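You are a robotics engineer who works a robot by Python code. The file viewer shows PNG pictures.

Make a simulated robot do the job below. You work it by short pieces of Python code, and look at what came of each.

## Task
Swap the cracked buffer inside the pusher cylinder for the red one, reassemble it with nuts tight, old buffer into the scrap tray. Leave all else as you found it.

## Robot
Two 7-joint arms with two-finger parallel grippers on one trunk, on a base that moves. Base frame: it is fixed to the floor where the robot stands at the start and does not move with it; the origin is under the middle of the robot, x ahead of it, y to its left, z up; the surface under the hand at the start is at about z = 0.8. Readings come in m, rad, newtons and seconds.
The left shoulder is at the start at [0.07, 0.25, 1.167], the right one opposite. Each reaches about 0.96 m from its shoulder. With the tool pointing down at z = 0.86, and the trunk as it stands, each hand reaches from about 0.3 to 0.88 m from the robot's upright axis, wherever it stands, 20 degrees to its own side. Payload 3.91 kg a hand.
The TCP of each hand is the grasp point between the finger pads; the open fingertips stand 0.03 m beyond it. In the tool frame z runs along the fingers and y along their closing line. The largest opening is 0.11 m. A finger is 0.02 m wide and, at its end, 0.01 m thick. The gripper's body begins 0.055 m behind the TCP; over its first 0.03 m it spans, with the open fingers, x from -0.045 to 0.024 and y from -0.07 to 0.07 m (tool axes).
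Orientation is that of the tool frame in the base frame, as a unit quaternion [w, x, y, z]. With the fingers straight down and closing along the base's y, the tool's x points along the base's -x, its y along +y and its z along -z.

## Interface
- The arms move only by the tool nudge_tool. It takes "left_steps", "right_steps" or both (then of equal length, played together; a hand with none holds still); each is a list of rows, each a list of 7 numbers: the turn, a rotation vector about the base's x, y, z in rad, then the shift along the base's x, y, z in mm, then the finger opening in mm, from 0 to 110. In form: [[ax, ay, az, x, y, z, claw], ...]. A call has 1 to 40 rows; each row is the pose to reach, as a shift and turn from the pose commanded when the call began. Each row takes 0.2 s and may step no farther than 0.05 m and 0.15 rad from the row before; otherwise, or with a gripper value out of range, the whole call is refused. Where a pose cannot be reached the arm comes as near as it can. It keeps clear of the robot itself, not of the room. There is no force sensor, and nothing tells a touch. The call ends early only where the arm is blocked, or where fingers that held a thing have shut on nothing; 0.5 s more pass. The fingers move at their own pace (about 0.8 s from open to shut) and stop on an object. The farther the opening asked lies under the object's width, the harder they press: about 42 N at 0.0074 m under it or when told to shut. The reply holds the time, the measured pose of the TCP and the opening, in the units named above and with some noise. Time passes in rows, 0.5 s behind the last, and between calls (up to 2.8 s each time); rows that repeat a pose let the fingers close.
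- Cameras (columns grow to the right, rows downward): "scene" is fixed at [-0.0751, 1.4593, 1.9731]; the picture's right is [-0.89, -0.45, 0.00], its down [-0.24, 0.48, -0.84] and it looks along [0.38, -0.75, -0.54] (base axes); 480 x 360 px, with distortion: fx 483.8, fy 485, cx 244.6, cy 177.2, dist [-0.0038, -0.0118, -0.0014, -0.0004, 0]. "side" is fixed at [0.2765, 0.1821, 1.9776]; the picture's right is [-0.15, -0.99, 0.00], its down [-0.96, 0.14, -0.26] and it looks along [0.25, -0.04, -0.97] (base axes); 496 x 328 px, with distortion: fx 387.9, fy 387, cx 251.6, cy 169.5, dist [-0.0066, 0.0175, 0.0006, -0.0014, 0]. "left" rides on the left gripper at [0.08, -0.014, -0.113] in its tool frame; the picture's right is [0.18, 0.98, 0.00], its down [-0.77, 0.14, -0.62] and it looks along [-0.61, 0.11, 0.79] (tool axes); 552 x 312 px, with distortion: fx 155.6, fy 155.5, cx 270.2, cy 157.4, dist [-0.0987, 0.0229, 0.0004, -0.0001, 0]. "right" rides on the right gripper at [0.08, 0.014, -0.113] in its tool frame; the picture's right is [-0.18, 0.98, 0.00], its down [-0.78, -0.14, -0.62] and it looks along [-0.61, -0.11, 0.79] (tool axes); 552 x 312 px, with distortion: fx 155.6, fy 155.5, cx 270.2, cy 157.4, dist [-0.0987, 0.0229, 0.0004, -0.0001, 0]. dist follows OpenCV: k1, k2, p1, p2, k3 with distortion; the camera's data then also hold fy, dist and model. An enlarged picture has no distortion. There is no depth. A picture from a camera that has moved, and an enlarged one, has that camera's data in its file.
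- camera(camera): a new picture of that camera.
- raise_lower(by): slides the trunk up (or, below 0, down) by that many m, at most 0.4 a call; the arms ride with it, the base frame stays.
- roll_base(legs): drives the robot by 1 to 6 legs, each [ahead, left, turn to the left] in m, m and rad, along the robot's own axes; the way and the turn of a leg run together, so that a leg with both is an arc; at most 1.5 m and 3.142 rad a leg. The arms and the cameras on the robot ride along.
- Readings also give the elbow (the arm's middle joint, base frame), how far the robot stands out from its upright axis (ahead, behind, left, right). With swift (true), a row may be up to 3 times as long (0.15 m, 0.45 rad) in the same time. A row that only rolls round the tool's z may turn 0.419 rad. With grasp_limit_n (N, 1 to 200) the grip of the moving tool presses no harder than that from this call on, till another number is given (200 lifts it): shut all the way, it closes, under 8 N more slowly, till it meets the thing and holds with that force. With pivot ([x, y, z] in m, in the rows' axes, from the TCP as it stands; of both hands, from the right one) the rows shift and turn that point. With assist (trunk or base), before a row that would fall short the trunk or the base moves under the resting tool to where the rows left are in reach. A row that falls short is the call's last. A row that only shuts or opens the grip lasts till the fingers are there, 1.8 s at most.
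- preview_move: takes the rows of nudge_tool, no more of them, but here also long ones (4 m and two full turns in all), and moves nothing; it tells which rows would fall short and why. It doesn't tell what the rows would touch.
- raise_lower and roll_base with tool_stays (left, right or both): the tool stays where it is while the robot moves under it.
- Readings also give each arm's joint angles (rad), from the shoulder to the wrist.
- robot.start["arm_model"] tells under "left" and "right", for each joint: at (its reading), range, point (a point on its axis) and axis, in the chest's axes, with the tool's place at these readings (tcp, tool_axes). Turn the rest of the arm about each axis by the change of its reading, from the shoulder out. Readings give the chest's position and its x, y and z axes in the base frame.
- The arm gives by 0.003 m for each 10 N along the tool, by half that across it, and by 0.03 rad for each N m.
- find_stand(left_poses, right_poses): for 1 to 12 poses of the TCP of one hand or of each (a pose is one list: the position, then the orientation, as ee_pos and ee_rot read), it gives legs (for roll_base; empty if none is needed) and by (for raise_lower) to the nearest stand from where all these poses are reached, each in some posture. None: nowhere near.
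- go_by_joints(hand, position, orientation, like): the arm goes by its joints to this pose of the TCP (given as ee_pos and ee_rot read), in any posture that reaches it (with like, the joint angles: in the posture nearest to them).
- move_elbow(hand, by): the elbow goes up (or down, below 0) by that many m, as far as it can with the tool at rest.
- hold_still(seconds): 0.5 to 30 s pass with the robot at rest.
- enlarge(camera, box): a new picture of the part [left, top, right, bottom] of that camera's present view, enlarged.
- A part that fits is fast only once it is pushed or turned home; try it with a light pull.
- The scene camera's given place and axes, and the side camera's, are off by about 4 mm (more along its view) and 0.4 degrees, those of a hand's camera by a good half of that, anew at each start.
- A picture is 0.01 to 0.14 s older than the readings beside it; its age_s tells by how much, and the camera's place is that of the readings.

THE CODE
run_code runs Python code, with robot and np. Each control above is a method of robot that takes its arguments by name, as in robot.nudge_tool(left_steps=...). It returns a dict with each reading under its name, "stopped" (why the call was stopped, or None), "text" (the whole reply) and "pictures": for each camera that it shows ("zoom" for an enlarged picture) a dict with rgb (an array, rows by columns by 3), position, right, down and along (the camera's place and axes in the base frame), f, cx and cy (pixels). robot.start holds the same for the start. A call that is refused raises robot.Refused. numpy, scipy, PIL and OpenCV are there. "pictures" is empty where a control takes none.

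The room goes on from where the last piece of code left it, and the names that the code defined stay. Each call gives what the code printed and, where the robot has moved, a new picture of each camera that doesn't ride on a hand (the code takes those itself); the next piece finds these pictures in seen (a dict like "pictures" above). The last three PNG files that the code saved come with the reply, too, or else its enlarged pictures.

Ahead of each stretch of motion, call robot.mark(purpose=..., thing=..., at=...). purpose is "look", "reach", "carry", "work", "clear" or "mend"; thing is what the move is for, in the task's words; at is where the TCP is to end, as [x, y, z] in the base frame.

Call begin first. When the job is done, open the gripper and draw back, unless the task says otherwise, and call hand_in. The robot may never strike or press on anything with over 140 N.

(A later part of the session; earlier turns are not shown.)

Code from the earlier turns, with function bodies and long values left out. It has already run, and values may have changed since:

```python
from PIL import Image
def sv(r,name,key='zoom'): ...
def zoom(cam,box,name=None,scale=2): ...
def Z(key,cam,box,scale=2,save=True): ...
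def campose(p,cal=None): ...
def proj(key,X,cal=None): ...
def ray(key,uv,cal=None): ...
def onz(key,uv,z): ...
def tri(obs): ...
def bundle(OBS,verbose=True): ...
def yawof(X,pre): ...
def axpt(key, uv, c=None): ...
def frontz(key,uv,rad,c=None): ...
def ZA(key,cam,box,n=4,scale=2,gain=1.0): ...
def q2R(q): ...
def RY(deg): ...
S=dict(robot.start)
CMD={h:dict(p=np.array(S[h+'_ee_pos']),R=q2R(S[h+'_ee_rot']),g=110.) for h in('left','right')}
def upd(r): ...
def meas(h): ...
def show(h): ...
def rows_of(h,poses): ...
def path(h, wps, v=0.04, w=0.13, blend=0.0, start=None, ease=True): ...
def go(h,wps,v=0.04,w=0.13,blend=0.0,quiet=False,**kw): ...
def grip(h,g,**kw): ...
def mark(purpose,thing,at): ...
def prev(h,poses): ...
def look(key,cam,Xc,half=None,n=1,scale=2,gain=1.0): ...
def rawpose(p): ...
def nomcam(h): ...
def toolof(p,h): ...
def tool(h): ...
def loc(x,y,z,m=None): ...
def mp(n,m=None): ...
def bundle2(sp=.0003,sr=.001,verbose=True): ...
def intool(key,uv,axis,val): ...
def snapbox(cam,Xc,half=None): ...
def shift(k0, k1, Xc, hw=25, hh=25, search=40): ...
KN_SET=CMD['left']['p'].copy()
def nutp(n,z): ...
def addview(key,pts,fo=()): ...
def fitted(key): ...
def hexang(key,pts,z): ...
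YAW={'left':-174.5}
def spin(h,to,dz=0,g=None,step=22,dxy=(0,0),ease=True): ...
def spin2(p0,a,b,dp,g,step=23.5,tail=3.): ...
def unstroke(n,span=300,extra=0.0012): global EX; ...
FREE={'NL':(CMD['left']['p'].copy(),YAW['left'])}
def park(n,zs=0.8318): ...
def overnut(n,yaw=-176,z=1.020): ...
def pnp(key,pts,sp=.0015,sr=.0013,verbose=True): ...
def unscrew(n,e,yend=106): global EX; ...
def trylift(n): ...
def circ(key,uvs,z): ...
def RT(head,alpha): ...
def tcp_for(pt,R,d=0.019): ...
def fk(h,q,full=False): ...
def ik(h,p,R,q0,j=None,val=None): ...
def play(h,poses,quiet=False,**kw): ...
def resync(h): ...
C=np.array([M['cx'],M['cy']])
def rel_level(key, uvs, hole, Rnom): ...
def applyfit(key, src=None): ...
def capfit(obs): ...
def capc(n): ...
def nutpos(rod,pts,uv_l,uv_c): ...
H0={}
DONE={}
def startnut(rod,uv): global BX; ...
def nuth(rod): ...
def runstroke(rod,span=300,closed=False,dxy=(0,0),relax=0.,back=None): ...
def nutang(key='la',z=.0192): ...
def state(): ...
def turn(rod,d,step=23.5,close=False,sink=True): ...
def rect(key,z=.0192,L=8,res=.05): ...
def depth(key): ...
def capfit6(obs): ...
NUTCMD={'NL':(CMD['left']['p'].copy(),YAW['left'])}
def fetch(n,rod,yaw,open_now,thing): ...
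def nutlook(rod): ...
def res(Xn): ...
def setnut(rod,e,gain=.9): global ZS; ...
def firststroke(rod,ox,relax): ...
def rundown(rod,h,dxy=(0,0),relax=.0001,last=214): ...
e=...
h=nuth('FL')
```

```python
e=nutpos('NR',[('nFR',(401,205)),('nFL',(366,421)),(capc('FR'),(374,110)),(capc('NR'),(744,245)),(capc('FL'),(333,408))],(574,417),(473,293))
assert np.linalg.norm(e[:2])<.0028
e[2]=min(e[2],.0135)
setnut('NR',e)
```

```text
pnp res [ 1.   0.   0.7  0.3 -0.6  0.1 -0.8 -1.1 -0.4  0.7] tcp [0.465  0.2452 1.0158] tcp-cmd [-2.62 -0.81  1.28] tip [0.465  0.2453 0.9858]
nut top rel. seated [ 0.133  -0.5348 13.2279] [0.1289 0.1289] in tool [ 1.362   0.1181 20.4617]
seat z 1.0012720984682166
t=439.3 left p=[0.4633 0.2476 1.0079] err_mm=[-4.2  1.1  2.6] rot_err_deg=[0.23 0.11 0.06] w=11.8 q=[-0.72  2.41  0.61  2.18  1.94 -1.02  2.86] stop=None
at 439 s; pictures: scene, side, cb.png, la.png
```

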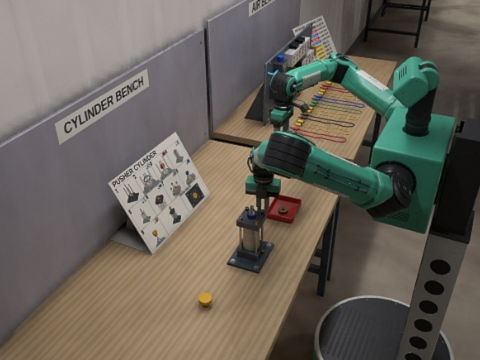

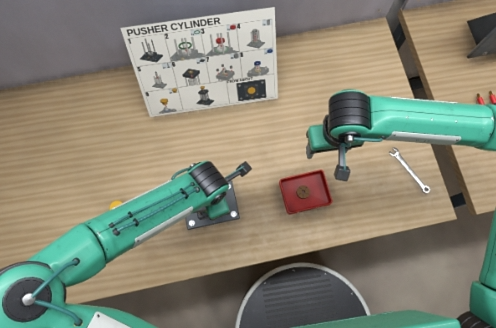

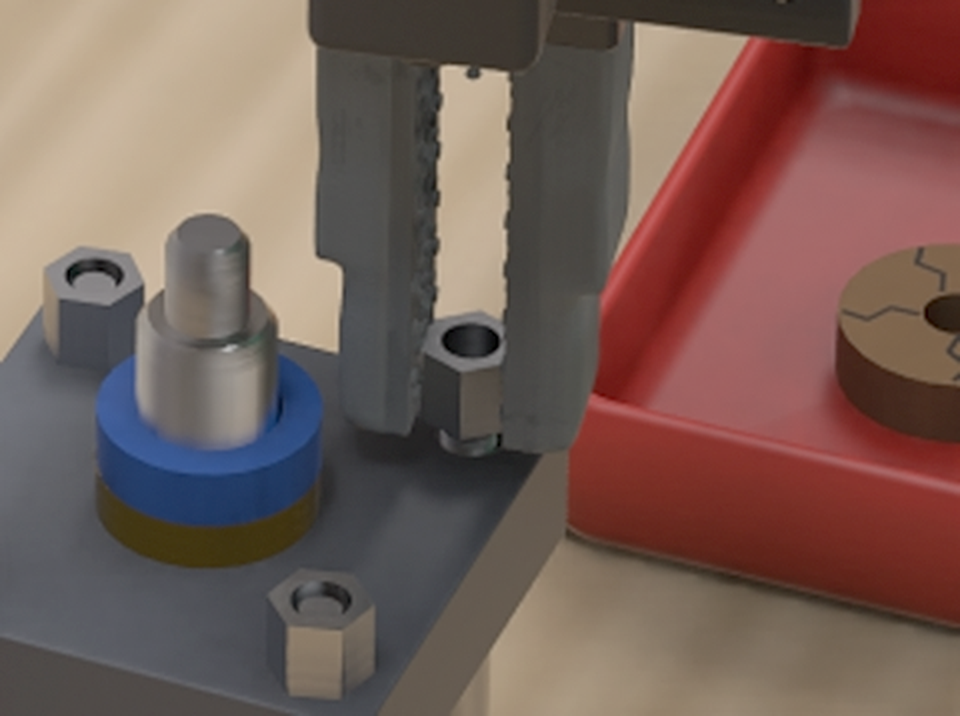

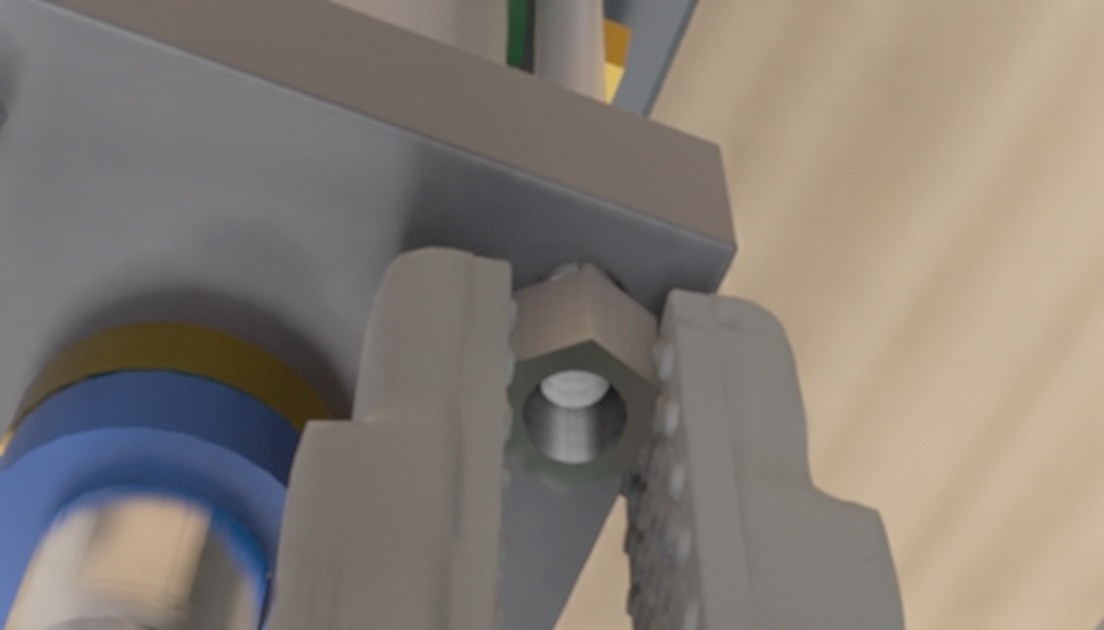

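```python
startnut('NR',(471,341));assert H0['NR']<.0056
mark('work','nut',[*CMD['left']['p'][:2],1.0015])
firststroke('NR',.0014,1.0050+.00104-CMD['left']['p'][2]);h=nuth('NR');assert 0.7<H0['NR']*1000-h<1.4
rundown('NR',h)
```

```text
start height 4.9000000000000155
t=446.2 left p=[0.466  0.2452 1.0071] err_mm=[-1.9  0.   2.1] rot_err_deg=[-0.04  0.32  0.29] w=20.2 q=[-0.71  2.43  0.58  2.18  1.96 -0.98  2.85] stop=None
NR turned 300 height mm 3.89 side -0.00 score 0.94
t=453.3 left p=[0.4663 0.2445 1.0046] err_mm=[-1.6 -0.7  0.5] rot_err_deg=[ 0.09 -0.07  0.22] w=20.2 q=[-0.73  2.41  0.61  2.18  1.93 -1.    2.87] stop=None
NR turned 600 height mm 2.93 side 0.05 score 0.96
t=460.5 left p=[0.4658 0.2446 1.0047] err_mm=[-2.1 -0.6  1.6] rot_err_deg=[ 0.18 -0.14  0.13] w=20.2 q=[-0.74  2.4   0.62  2.18  1.92 -1.02  2.88] stop=None
NR turned 900 height mm 1.98 side 0.03 score 0.90
t=467.8 left p=[0.4649 0.2447 1.0038] err_mm=[-3.  -0.5  1.6] rot_err_deg=[-0.04  0.32  0.22] w=20.2 q=[-0.74  2.4   0.62  2.18  1.93 -1.02  2.87] stop=None
NR turned 1200 height mm 0.97 side 0.08 score 0.81
yaw -110 lag [-0.44 -0.27] w 0.012 nut in pads (np.float64(-0.5), np.float64(0.35))
(np.float64(1.498), array([ 0.34, -0.2 ,  4.18,  1.27, -0.42,  2.99])) {'NL': 1414, 'FR': 1414, 'FL': 1414, 'NR': 1414}
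at 471 s; pictures: scene, side, la.png, cb.png, rb.png
```

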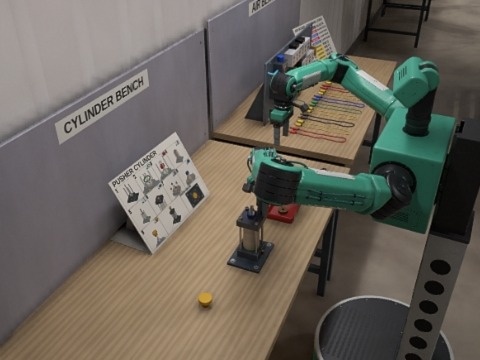

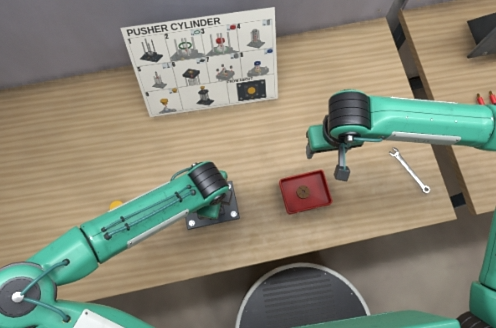

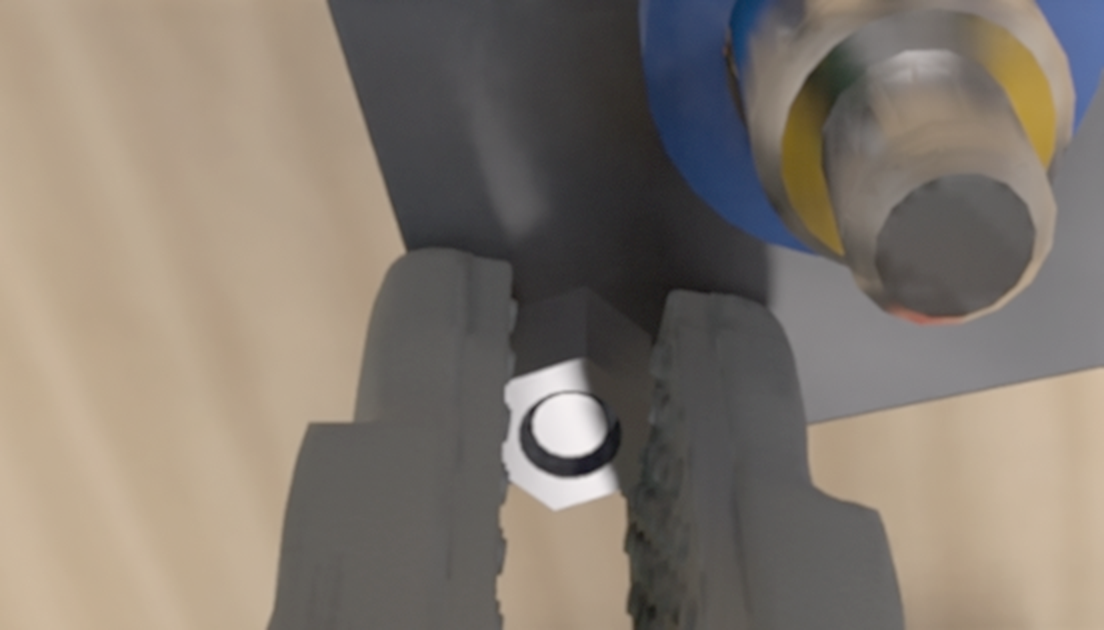

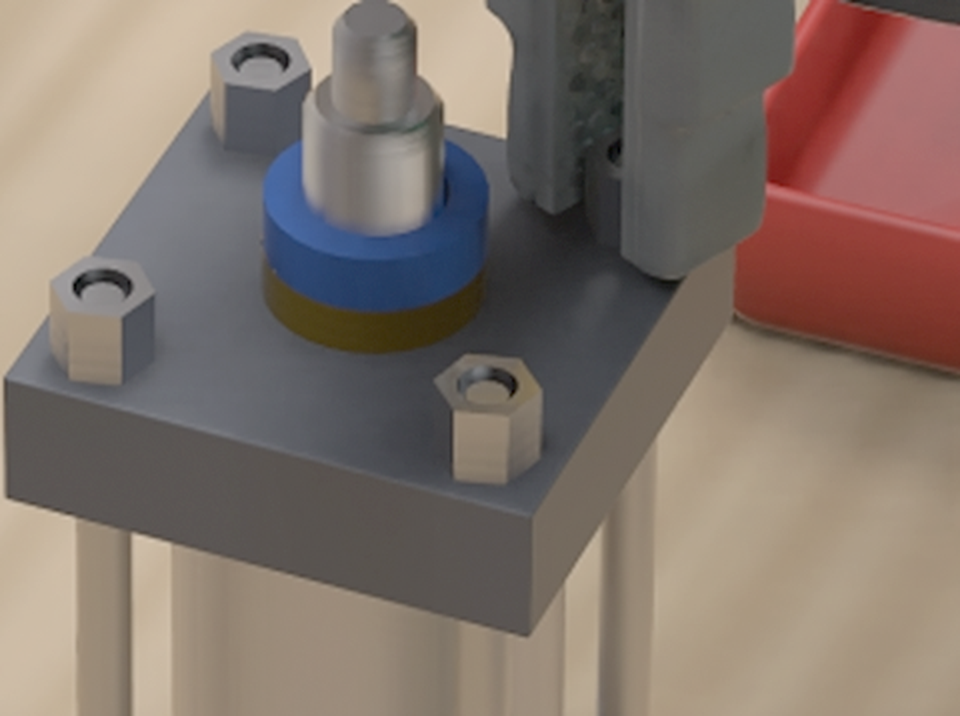

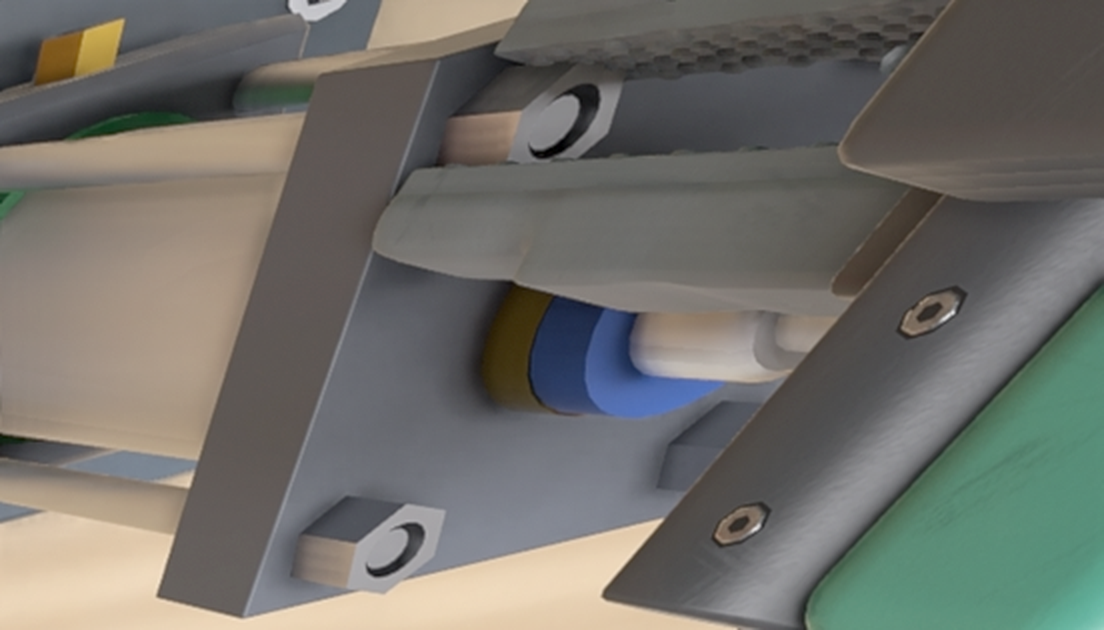

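```python
mark('work','nut, tightening',CMD['left']['p'])
w0=S['left_gripper_width']
for i in range(9):
    turn('NR',10,step=8,sink=False);l,a=state();print('   ',depth('la')[0],DONE['NR'],S['left_joint angles'][6])
    if l>0.6 or abs(a+.5)>3 or S['left_gripper_width']>w0+.0003:break
look('cb','scene',nutp('NL',.985),20,n=3,gain=1.7);look('rb','right',[*C,0.97],55,n=2,gain=1.4)
```

```text
yaw -120 lag [-0.14  0.  ] w 0.012 nut in pads (np.float64(-0.5), np.float64(0.35))
    1.451 1424 -0.984
yaw -130 lag [0.02 0.05] w 0.012 nut in pads (np.float64(-2.0), np.float64(0.35))
    1.42 1434 -1.154
yaw -140 lag [0.17 0.35] w 0.012 nut in pads (np.float64(-0.5), np.float64(0.35))
    1.525 1444 -1.323
yaw -150 lag [0.15 0.13] w 0.012 nut in pads (np.float64(-2.0), np.float64(0.35))
    1.502 1454 -1.501
yaw -160 lag [0.33 0.39] w 0.0121 nut in pads (np.float64(-2.0), np.float64(0.35))
    5.321 1464 -1.669
yaw -170 lag [0.48 0.67] w 0.0122 nut in pads (np.float64(-7.0), np.float64(0.5))
    1.517 1474 -1.841
at 475 s; pictures: scene, side, la.png, cb.png, rb.png
```

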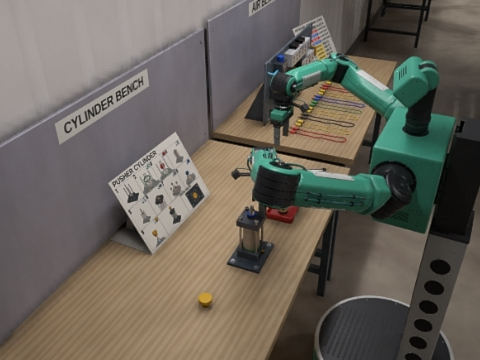

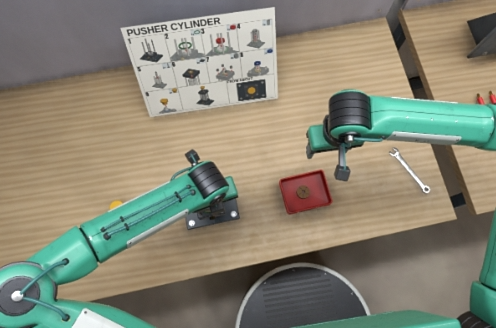

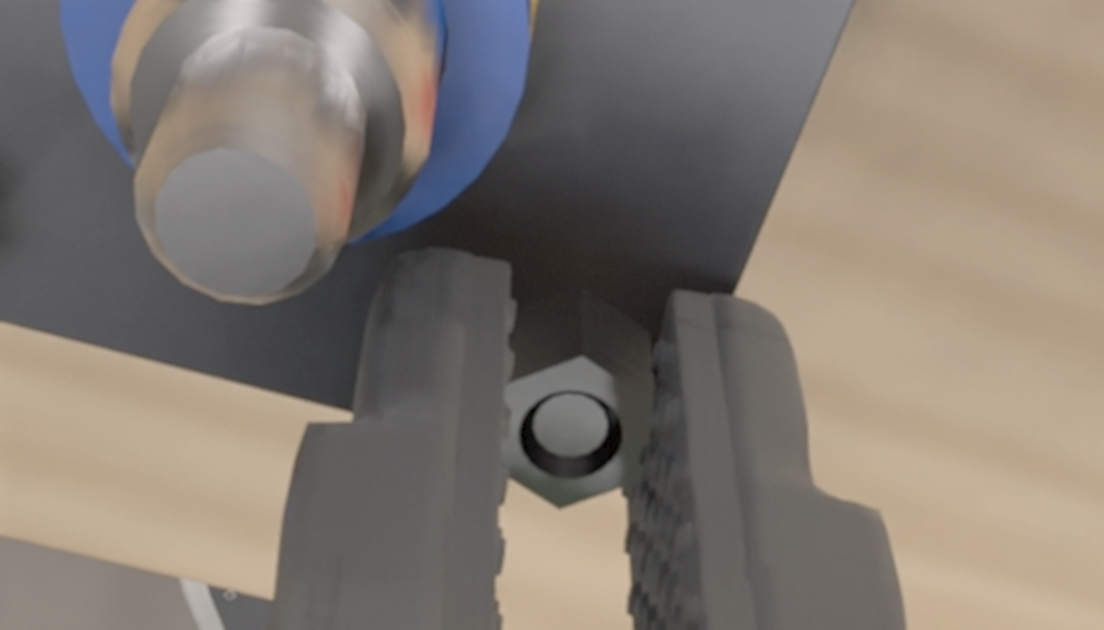

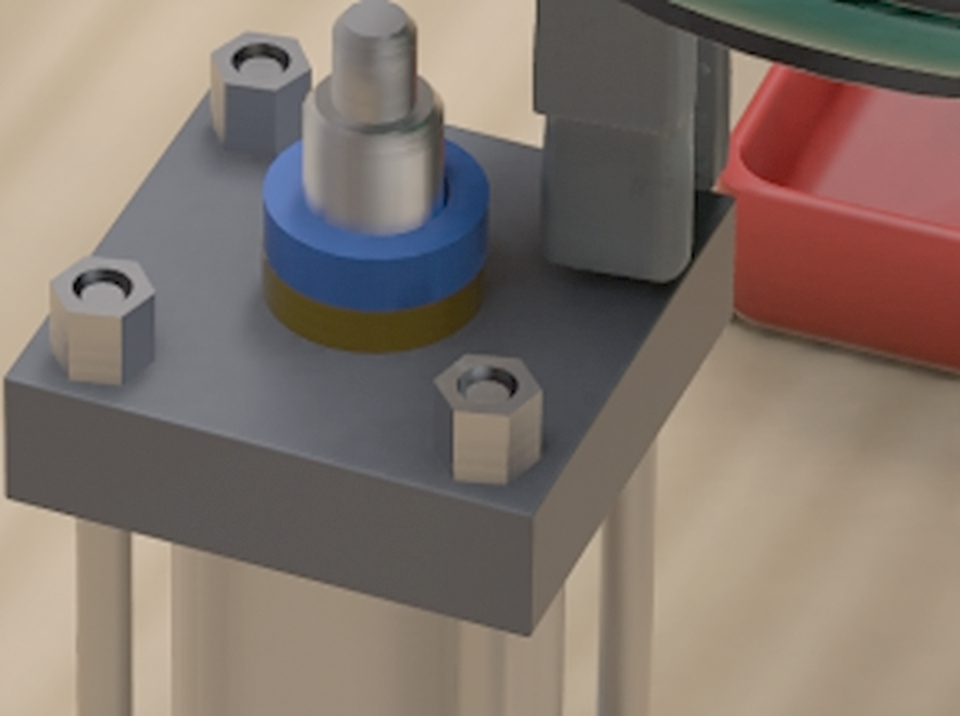

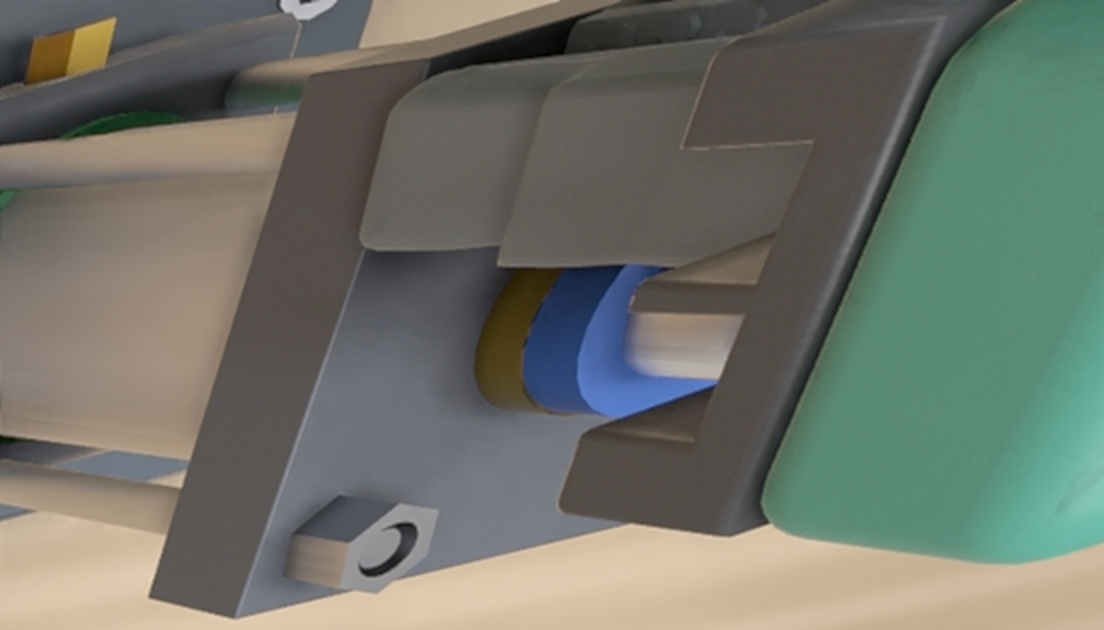

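```python
ims=[]
for i in range(2):
    turn('NR',7,step=7,sink=False);l,a=state();print('   ',depth('la')[0],DONE['NR'],'nut yaw',YAW['left']+l-a);ims.append(rect('la',L=10))
    if abs(a)>12 or S['left_gripper_width']>.0129:break
Image.fromarray((255*(np.clip(np.hstack(ims),0,255)/255)**.55).astype(np.uint8)).save('cmp.png')
```

```text
yaw -177 lag [0.51 0.55] w 0.0121 nut in pads (np.float64(-7.0), np.float64(0.8))
    5.406 1481 nut yaw -169.4711457895078
yaw -184 lag [0.44 0.33] w 0.013 nut in pads (np.float64(-11.5), np.float64(0.8))
    12.54 1488 nut yaw -172.11441375866727
at 477 s; pictures: scene, side, la.png, cmp.png
```

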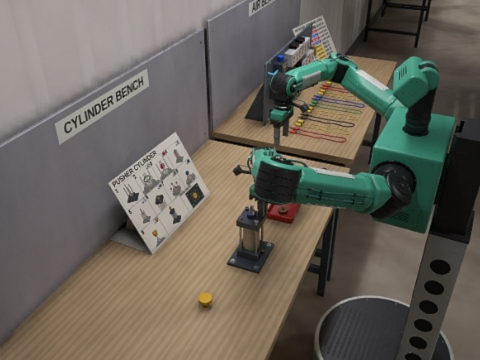

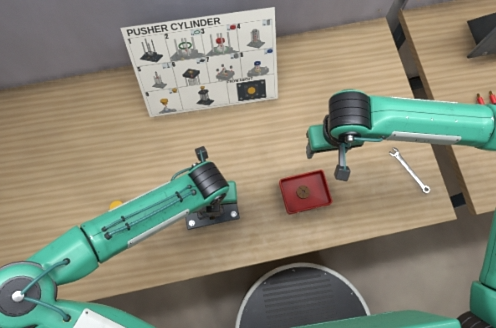

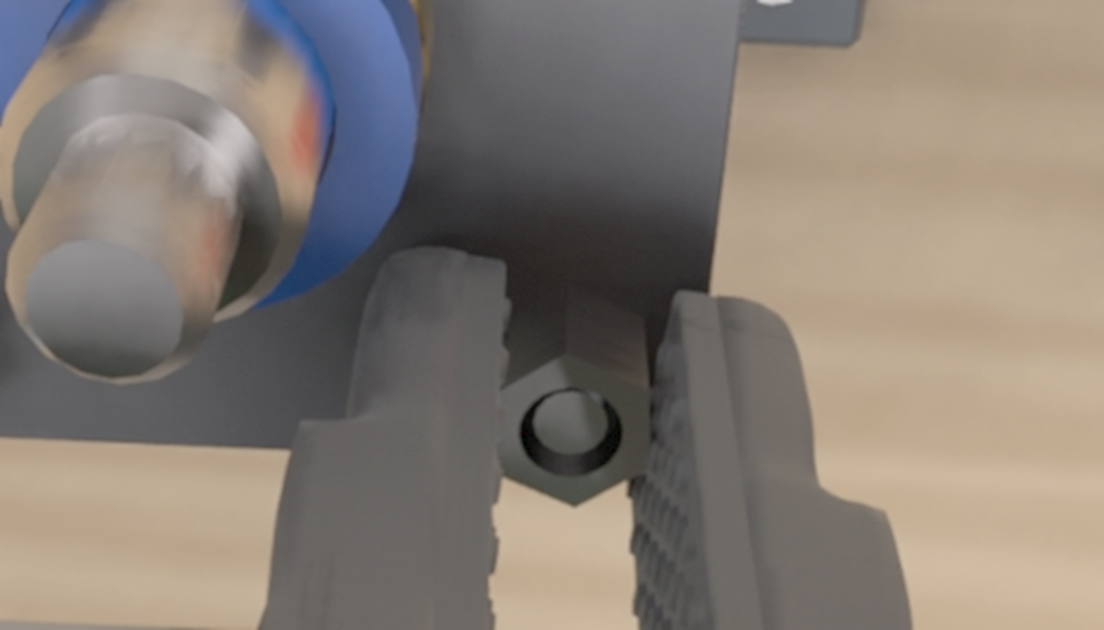

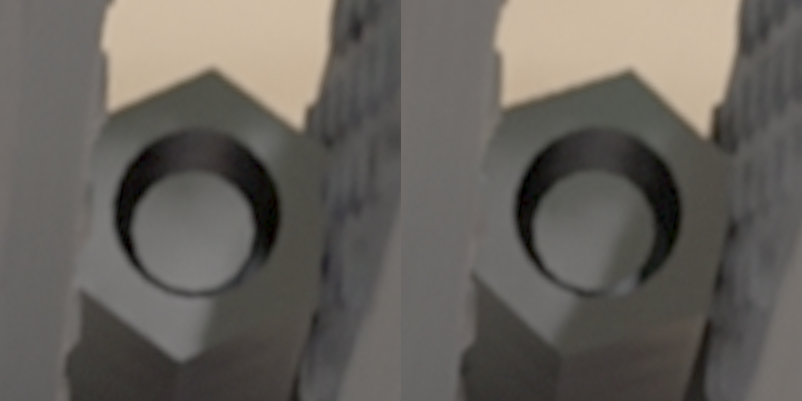

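```python
NUTCMD['NR']=(CMD['left']['p'].copy(),-170.5);CUR='NR'
def moveto(rod,yaw):
    global CUR
    p=CMD['left']['p'];t=NUTCMD[rod][0].copy();t[2]=1.0014;y0=YAW['left'];diag=rod[0]!=CUR[0] and rod[1]!=CUR[1]
    mark('reach','nut, for tightening',t);grip('left',20,quiet=True)
    hi=1.062 if diag else 1.03;mid=(p+t)/2
    if not diag:mid[:2]=C+[.002,.001]+(mid[:2]-C-[.002,.001])*1.8
    mid[2]=hi
    pp=path('left',[([p[0],p[1],hi-.004],RY(y0+(yaw-y0)*.2),20),(mid,RY((y0+yaw)/2),20),([t[0],t[1],hi-.004],RY(y0+(yaw-y0)*.85),20),(t+[0,0,.014],RY(yaw),20)],v=.022,w=.145,blend=.3,ease=False)
    play('left',pp+[(t+[0,0,d],RY(yaw),20) for d in(.007,.002,0)],quiet=True);YAW['left']=yaw;CUR=rod
    grip('left',0)
def tighten(rod,first):
    w0=S['left_gripper_width'];l,a0=state();y0=YAW['left'];mark('work','nut, tightening',CMD['left']['p'])
    for i in range(12):
        turn(rod,first if i==0 else 8,step=10,sink=False);l,a=state()
        if (a<-9.5 and S['left_gripper_width']>w0+.0002) or S['left_gripper_width']>w0+.0006 or YAW['left']<-205:break
    NUTCMD[rod]=(CMD['left']['p'].copy(),YAW['left']+l-a);print(rod,'nut yaw',NUTCMD[rod][1],'turned',y0-NUTCMD[rod][1],depth('la')[0])
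    look('cb','scene',nutp('NL',.985),20,n=3,gain=1.7);look('rb','right',[*C,0.975],60,n=2,gain=1.4)
moveto('FL',-104);tighten('FL',28)
```

```text
t=481.0 left p=[0.5193 0.3062 1.002 ] err_mm=[-2.  -0.2  0.6] rot_err_deg=[-0.11 -0.23  0.03] w=11.8 q=[-0.8   2.28  0.64  2.01  1.91 -1.12 -0.97] stop=None
yaw -104 lag [-0.03  0.03] w 0.0118 nut in pads (np.float64(-1.0), np.float64(0.35))
yaw -132 lag [0.27 0.41] w 0.0119 nut in pads (np.float64(-2.0), np.float64(0.35))
yaw -140 lag [0.46 0.39] w 0.0119 nut in pads (np.float64(-2.0), np.float64(0.35))
yaw -148 lag [0.58 0.77] w 0.0119 nut in pads (np.float64(-3.5), np.float64(0.5))
yaw -156 lag [0.79 0.82] w 0.0124 nut in pads (np.float64(-5.0), np.float64(0.65))
yaw -164 lag [0.59 0.68] w 0.0129 nut in pads (np.float64(-12.5), np.float64(1.4))
FL nut yaw -150.86191889740275 turned 46.861918897402745 1.494
at 485 s; pictures: scene, side, la.png, cb.png, rb.png
```

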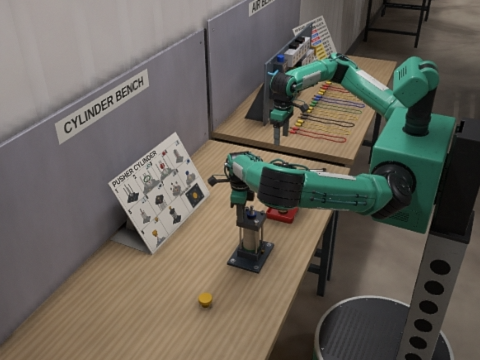

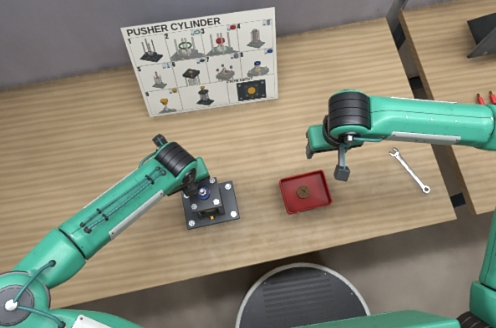

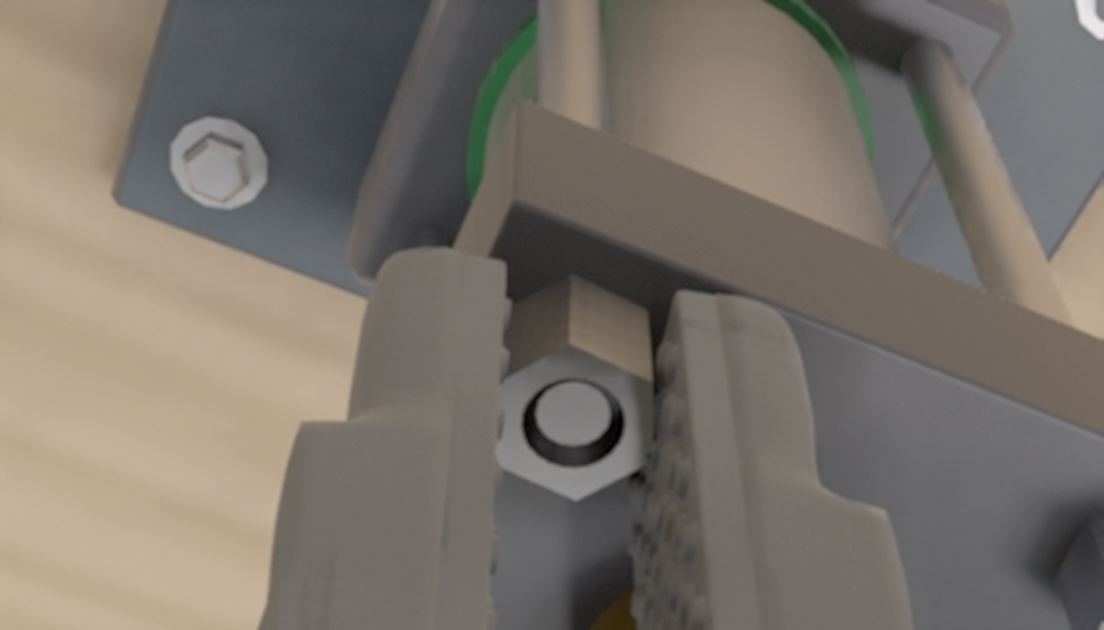

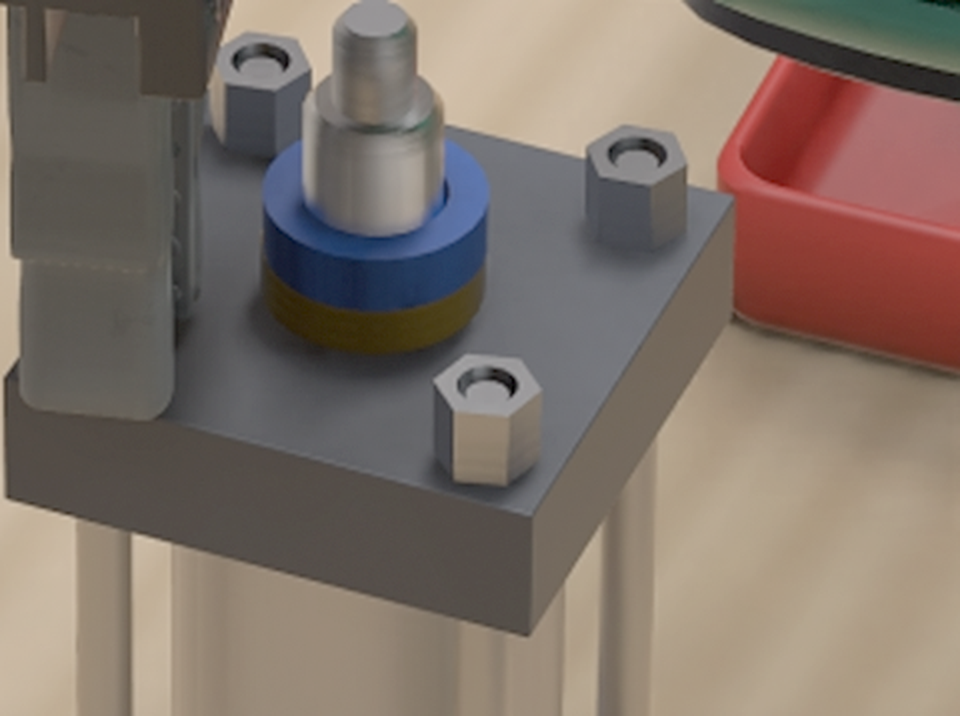

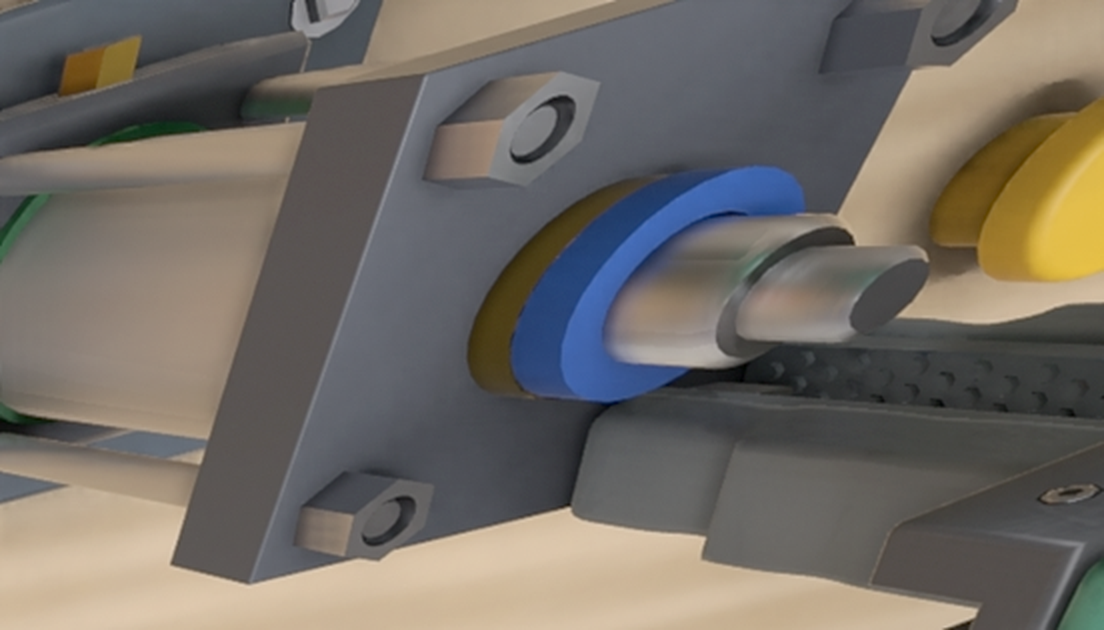

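```python
moveto('FR',-108);tighten('FR',38)
moveto('NL',-102);tighten('NL',38)
```

```text
t=488.8 left p=[0.5221 0.2485 1.0032] err_mm=[-3.  -1.   1.8] rot_err_deg=[-0.07  0.09  0.18] w=12.1 q=[-0.84  2.43  0.68  2.01  1.96 -1.06 -0.94] stop=None
yaw -108 lag [0.06 0.18] w 0.0121 nut in pads (np.float64(-1.0), np.float64(0.65))
yaw -146 lag [0.24 0.19] w 0.0121 nut in pads (np.float64(-3.5), np.float64(0.65))
yaw -154 lag [0.28 0.35] w 0.0122 nut in pads (np.float64(-6.0), np.float64(0.65))
yaw -162 lag [0.57 0.64] w 0.0122 nut in pads (np.float64(-7.0), np.float64(0.5))
yaw -170 lag [0.7 0.9] w 0.0125 nut in pads (np.float64(-5.5), np.float64(0.35))
yaw -178 lag [0.42 0.41] w 0.013 nut in pads (np.float64(-12.5), np.float64(0.65))
FR nut yaw -165.08680670522432 turned 57.08680670522432 1.52
t=497.9 left p=[0.4607 0.3034 1.0022] err_mm=[-2.9  0.2  0.8] rot_err_deg=[-0.41 -0.04  0.23] w=11.9 q=[-0.7   2.21  0.58  2.19  1.85 -1.11 -0.83] stop=None
yaw -102 lag [0.16 0.23] w 0.0119 nut in pads (np.float64(-1.0), np.float64(0.2))
yaw -140 lag [0.36 0.35] w 0.0119 nut in pads (np.float64(-2.0), np.float64(0.2))
yaw -148 lag [0.47 0.52] w 0.012 nut in pads (np.float64(-1.5), np.float64(0.35))
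yaw -156 lag [0.46 0.6 ] w 0.0121 nut in pads (np.float64(-3.0), np.float64(0.35))
yaw -164 lag [0.4  0.44] w 0.0126 nut in pads (np.float64(-7.0), np.float64(0.8))
NL nut yaw -156.58228125403858 turned 54.58228125403858 12.757
at 501 s; pictures: scene, side, la.png, cb.png, rb.png
```

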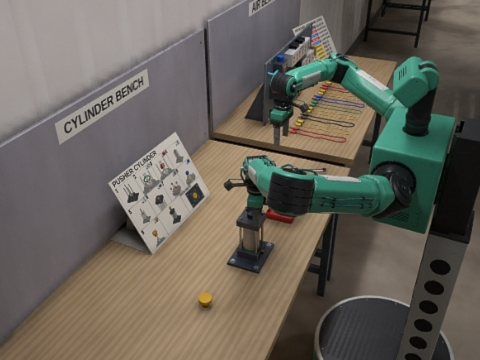

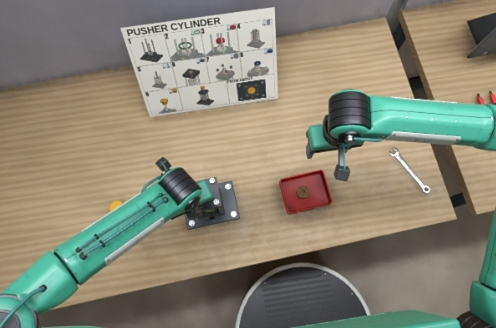

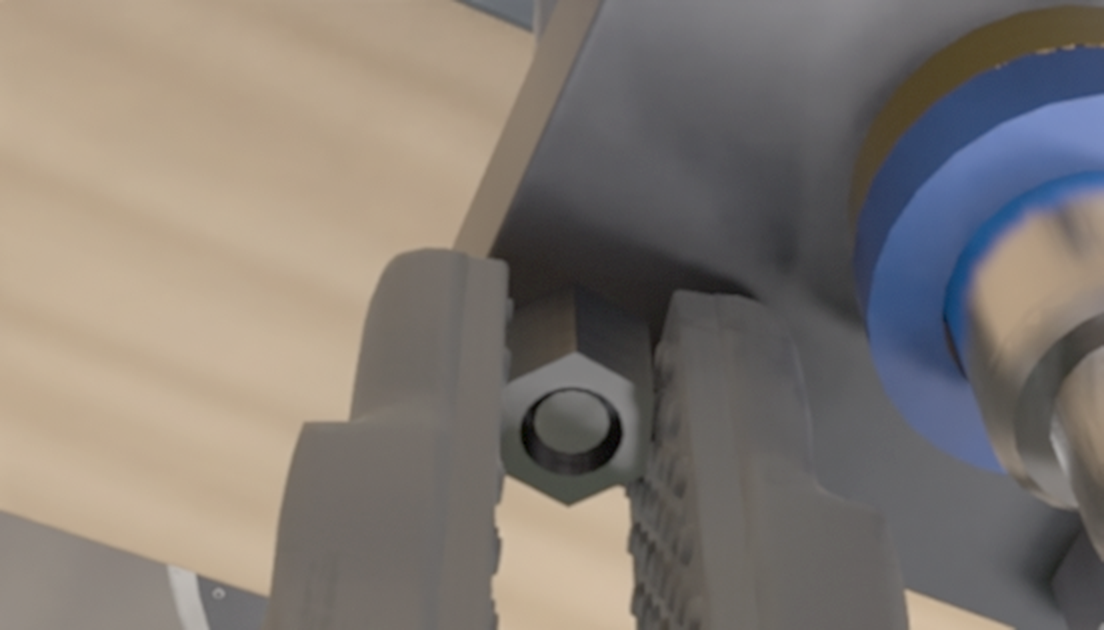

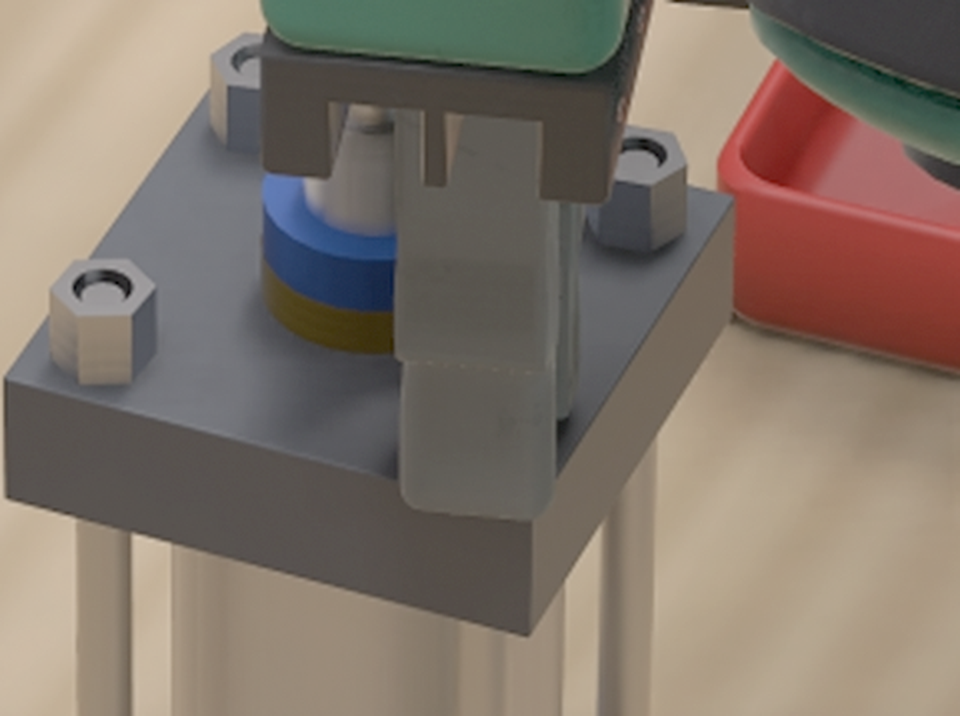

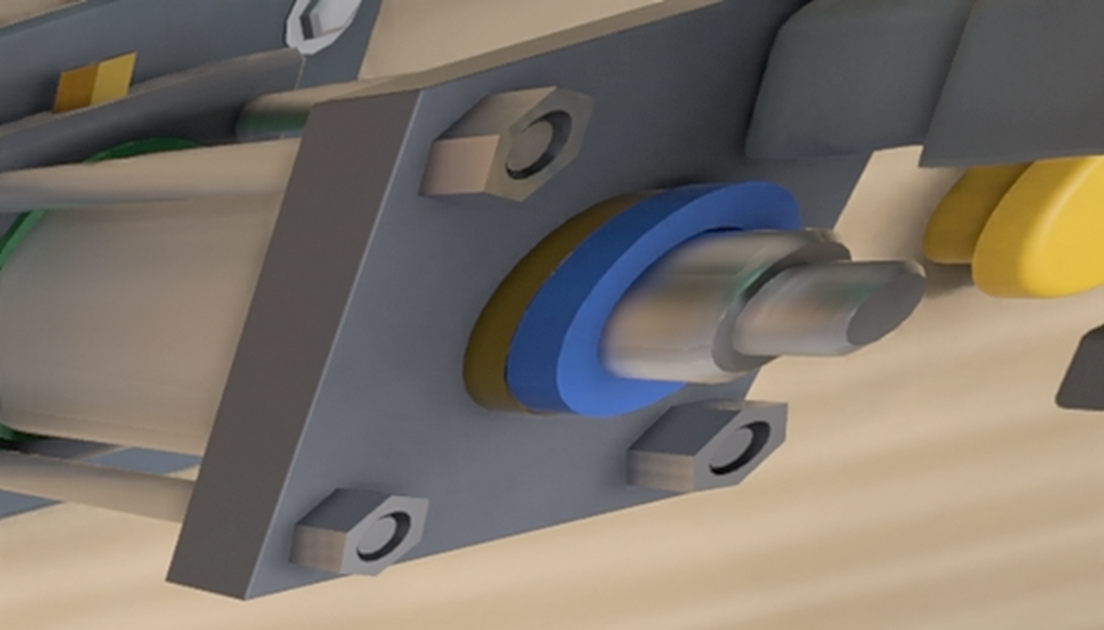

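```python
turn('NL',5,step=7,sink=False);l,a=state();NUTCMD['NL']=(CMD['left']['p'].copy(),YAW['left']+l-a);print(NUTCMD['NL'])
moveto('NR',-110.5);tighten('NR',9)
```

```text
yaw -169 lag [0.24 0.25] w 0.0134 nut in pads (np.float64(-13.0), np.float64(1.1))
(array([0.4636, 0.3032, 1.0014]), np.float64(-155.75557139195843))
t=506.4 left p=[0.4643 0.2446 1.0039] err_mm=[-3.6 -0.6  2.5] rot_err_deg=[-0.22  0.12  0.14] w=12.2 q=[-0.76  2.38  0.65  2.18  1.91 -1.03 -0.87] stop=None
yaw -110.5 lag [0.04 0.14] w 0.0122 nut in pads (np.float64(0.5), np.float64(0.5))
yaw -119.5 lag [0.5  0.58] w 0.013 nut in pads (np.float64(-9.5), np.float64(-0.1))
NR nut yaw -109.45752282954825 turned -1.0424771704517468 1.364
at 507 s; pictures: scene, side, la.png, cb.png, rb.png
```

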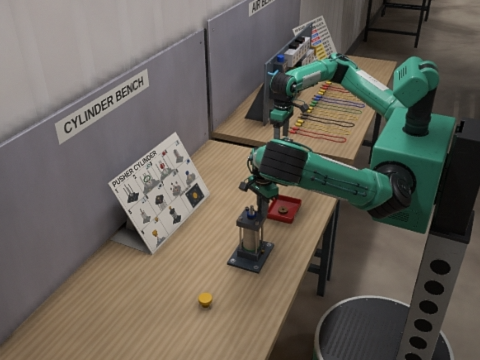

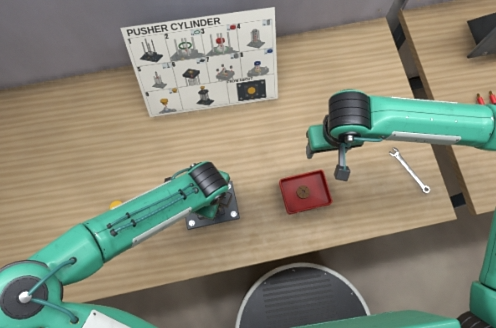

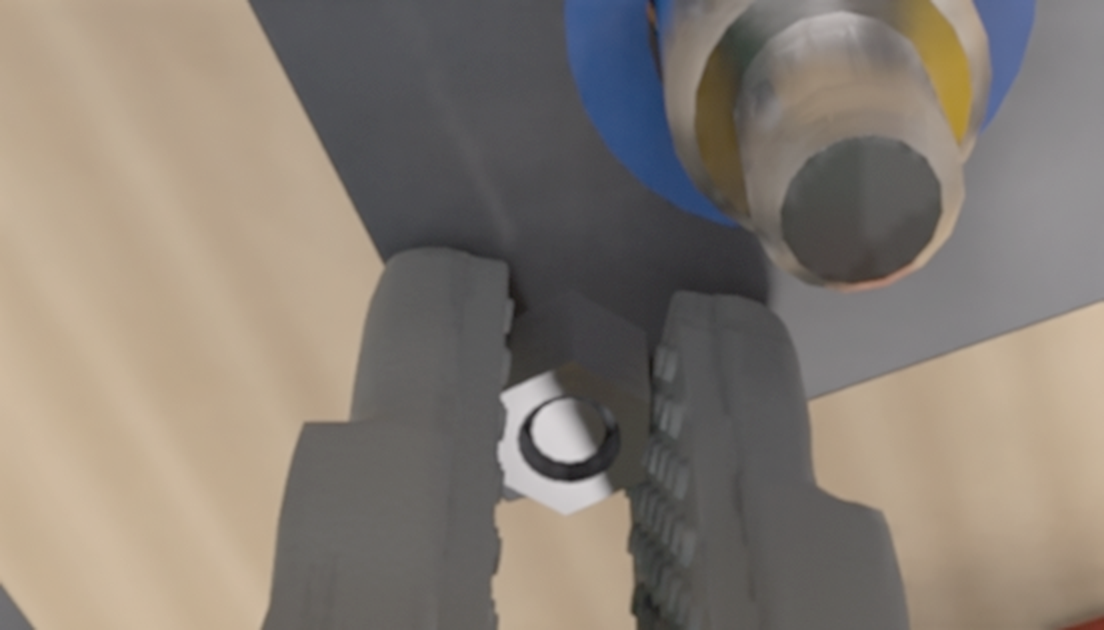

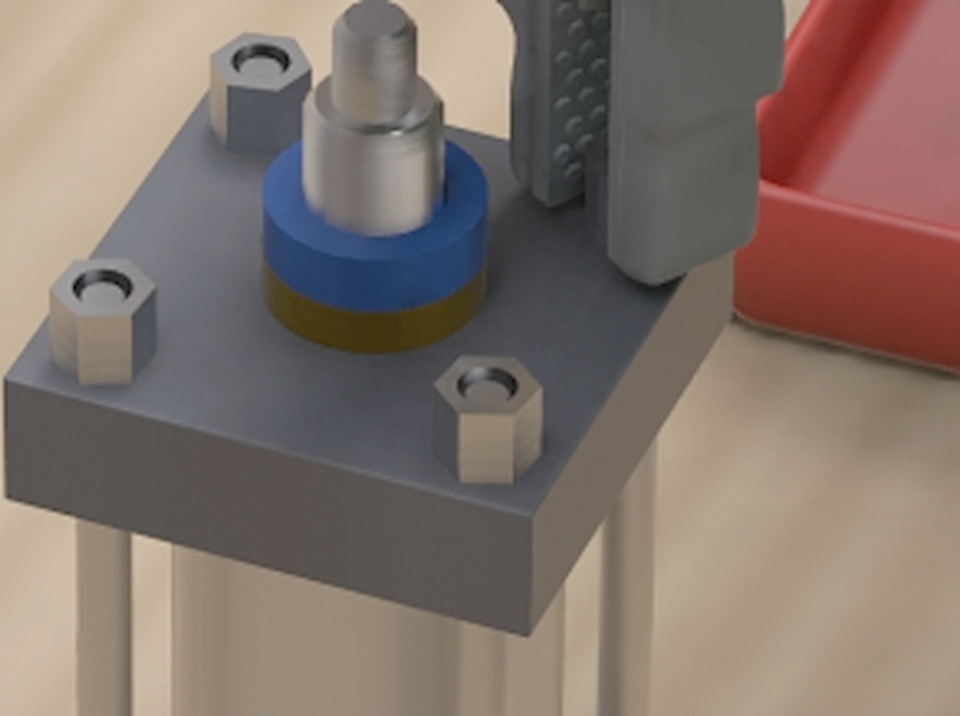

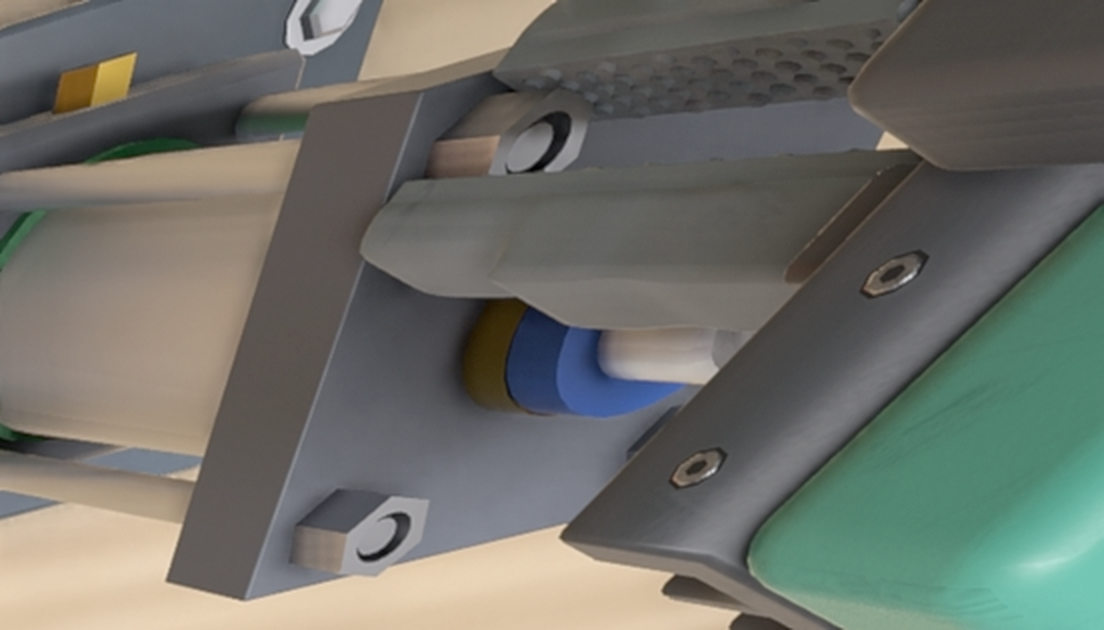

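```python
kb=onz('cnuts',(363.5,513),.8302);print(kb,KN_SET)
p=CMD['left']['p'];s=np.array([kb[0]+.0028,kb[1]-.0005,.8432]);y0=YAW['left'];f=lambda a:RY(y0+(4-y0)*a)
mark('clear','nut',p+[0,0,.06]);grip('left',20,quiet=True)
mark('reach','yellow knob',s)
go('left',[(p+[0,0,.025],None,20),([p[0],p[1],1.072],f(.1),20),([0.49,0.40,1.06],f(.5),50),([s[0],s[1],0.98],f(.9),60),(s+[0,0,.06],RY(4),60),(s,None,60)],blend=.8,w=.145);YAW['left']=4
KBOX=[200,100,345,182];ZA('lk','left',KBOX,2,gain=1.4);Z('s12','side',[170,172,252,234]);look('cb','scene',[*C,1.0],22,n=3,gain=1.5)
```

```text
[0.519  0.5507 0.8302] [0.52  0.55  0.843]
t=512.4 left p=[0.5183 0.5486 0.8461] err_mm=[-3.5 -1.6  2.9] rot_err_deg=[ 0.12 -0.11  0.13] w=60.9 q=[-0.91  2.07  0.24  1.66  1.88 -0.85  0.33] stop=None
at 512 s; pictures: scene, side, lk.png, s12.png, cb.png
```

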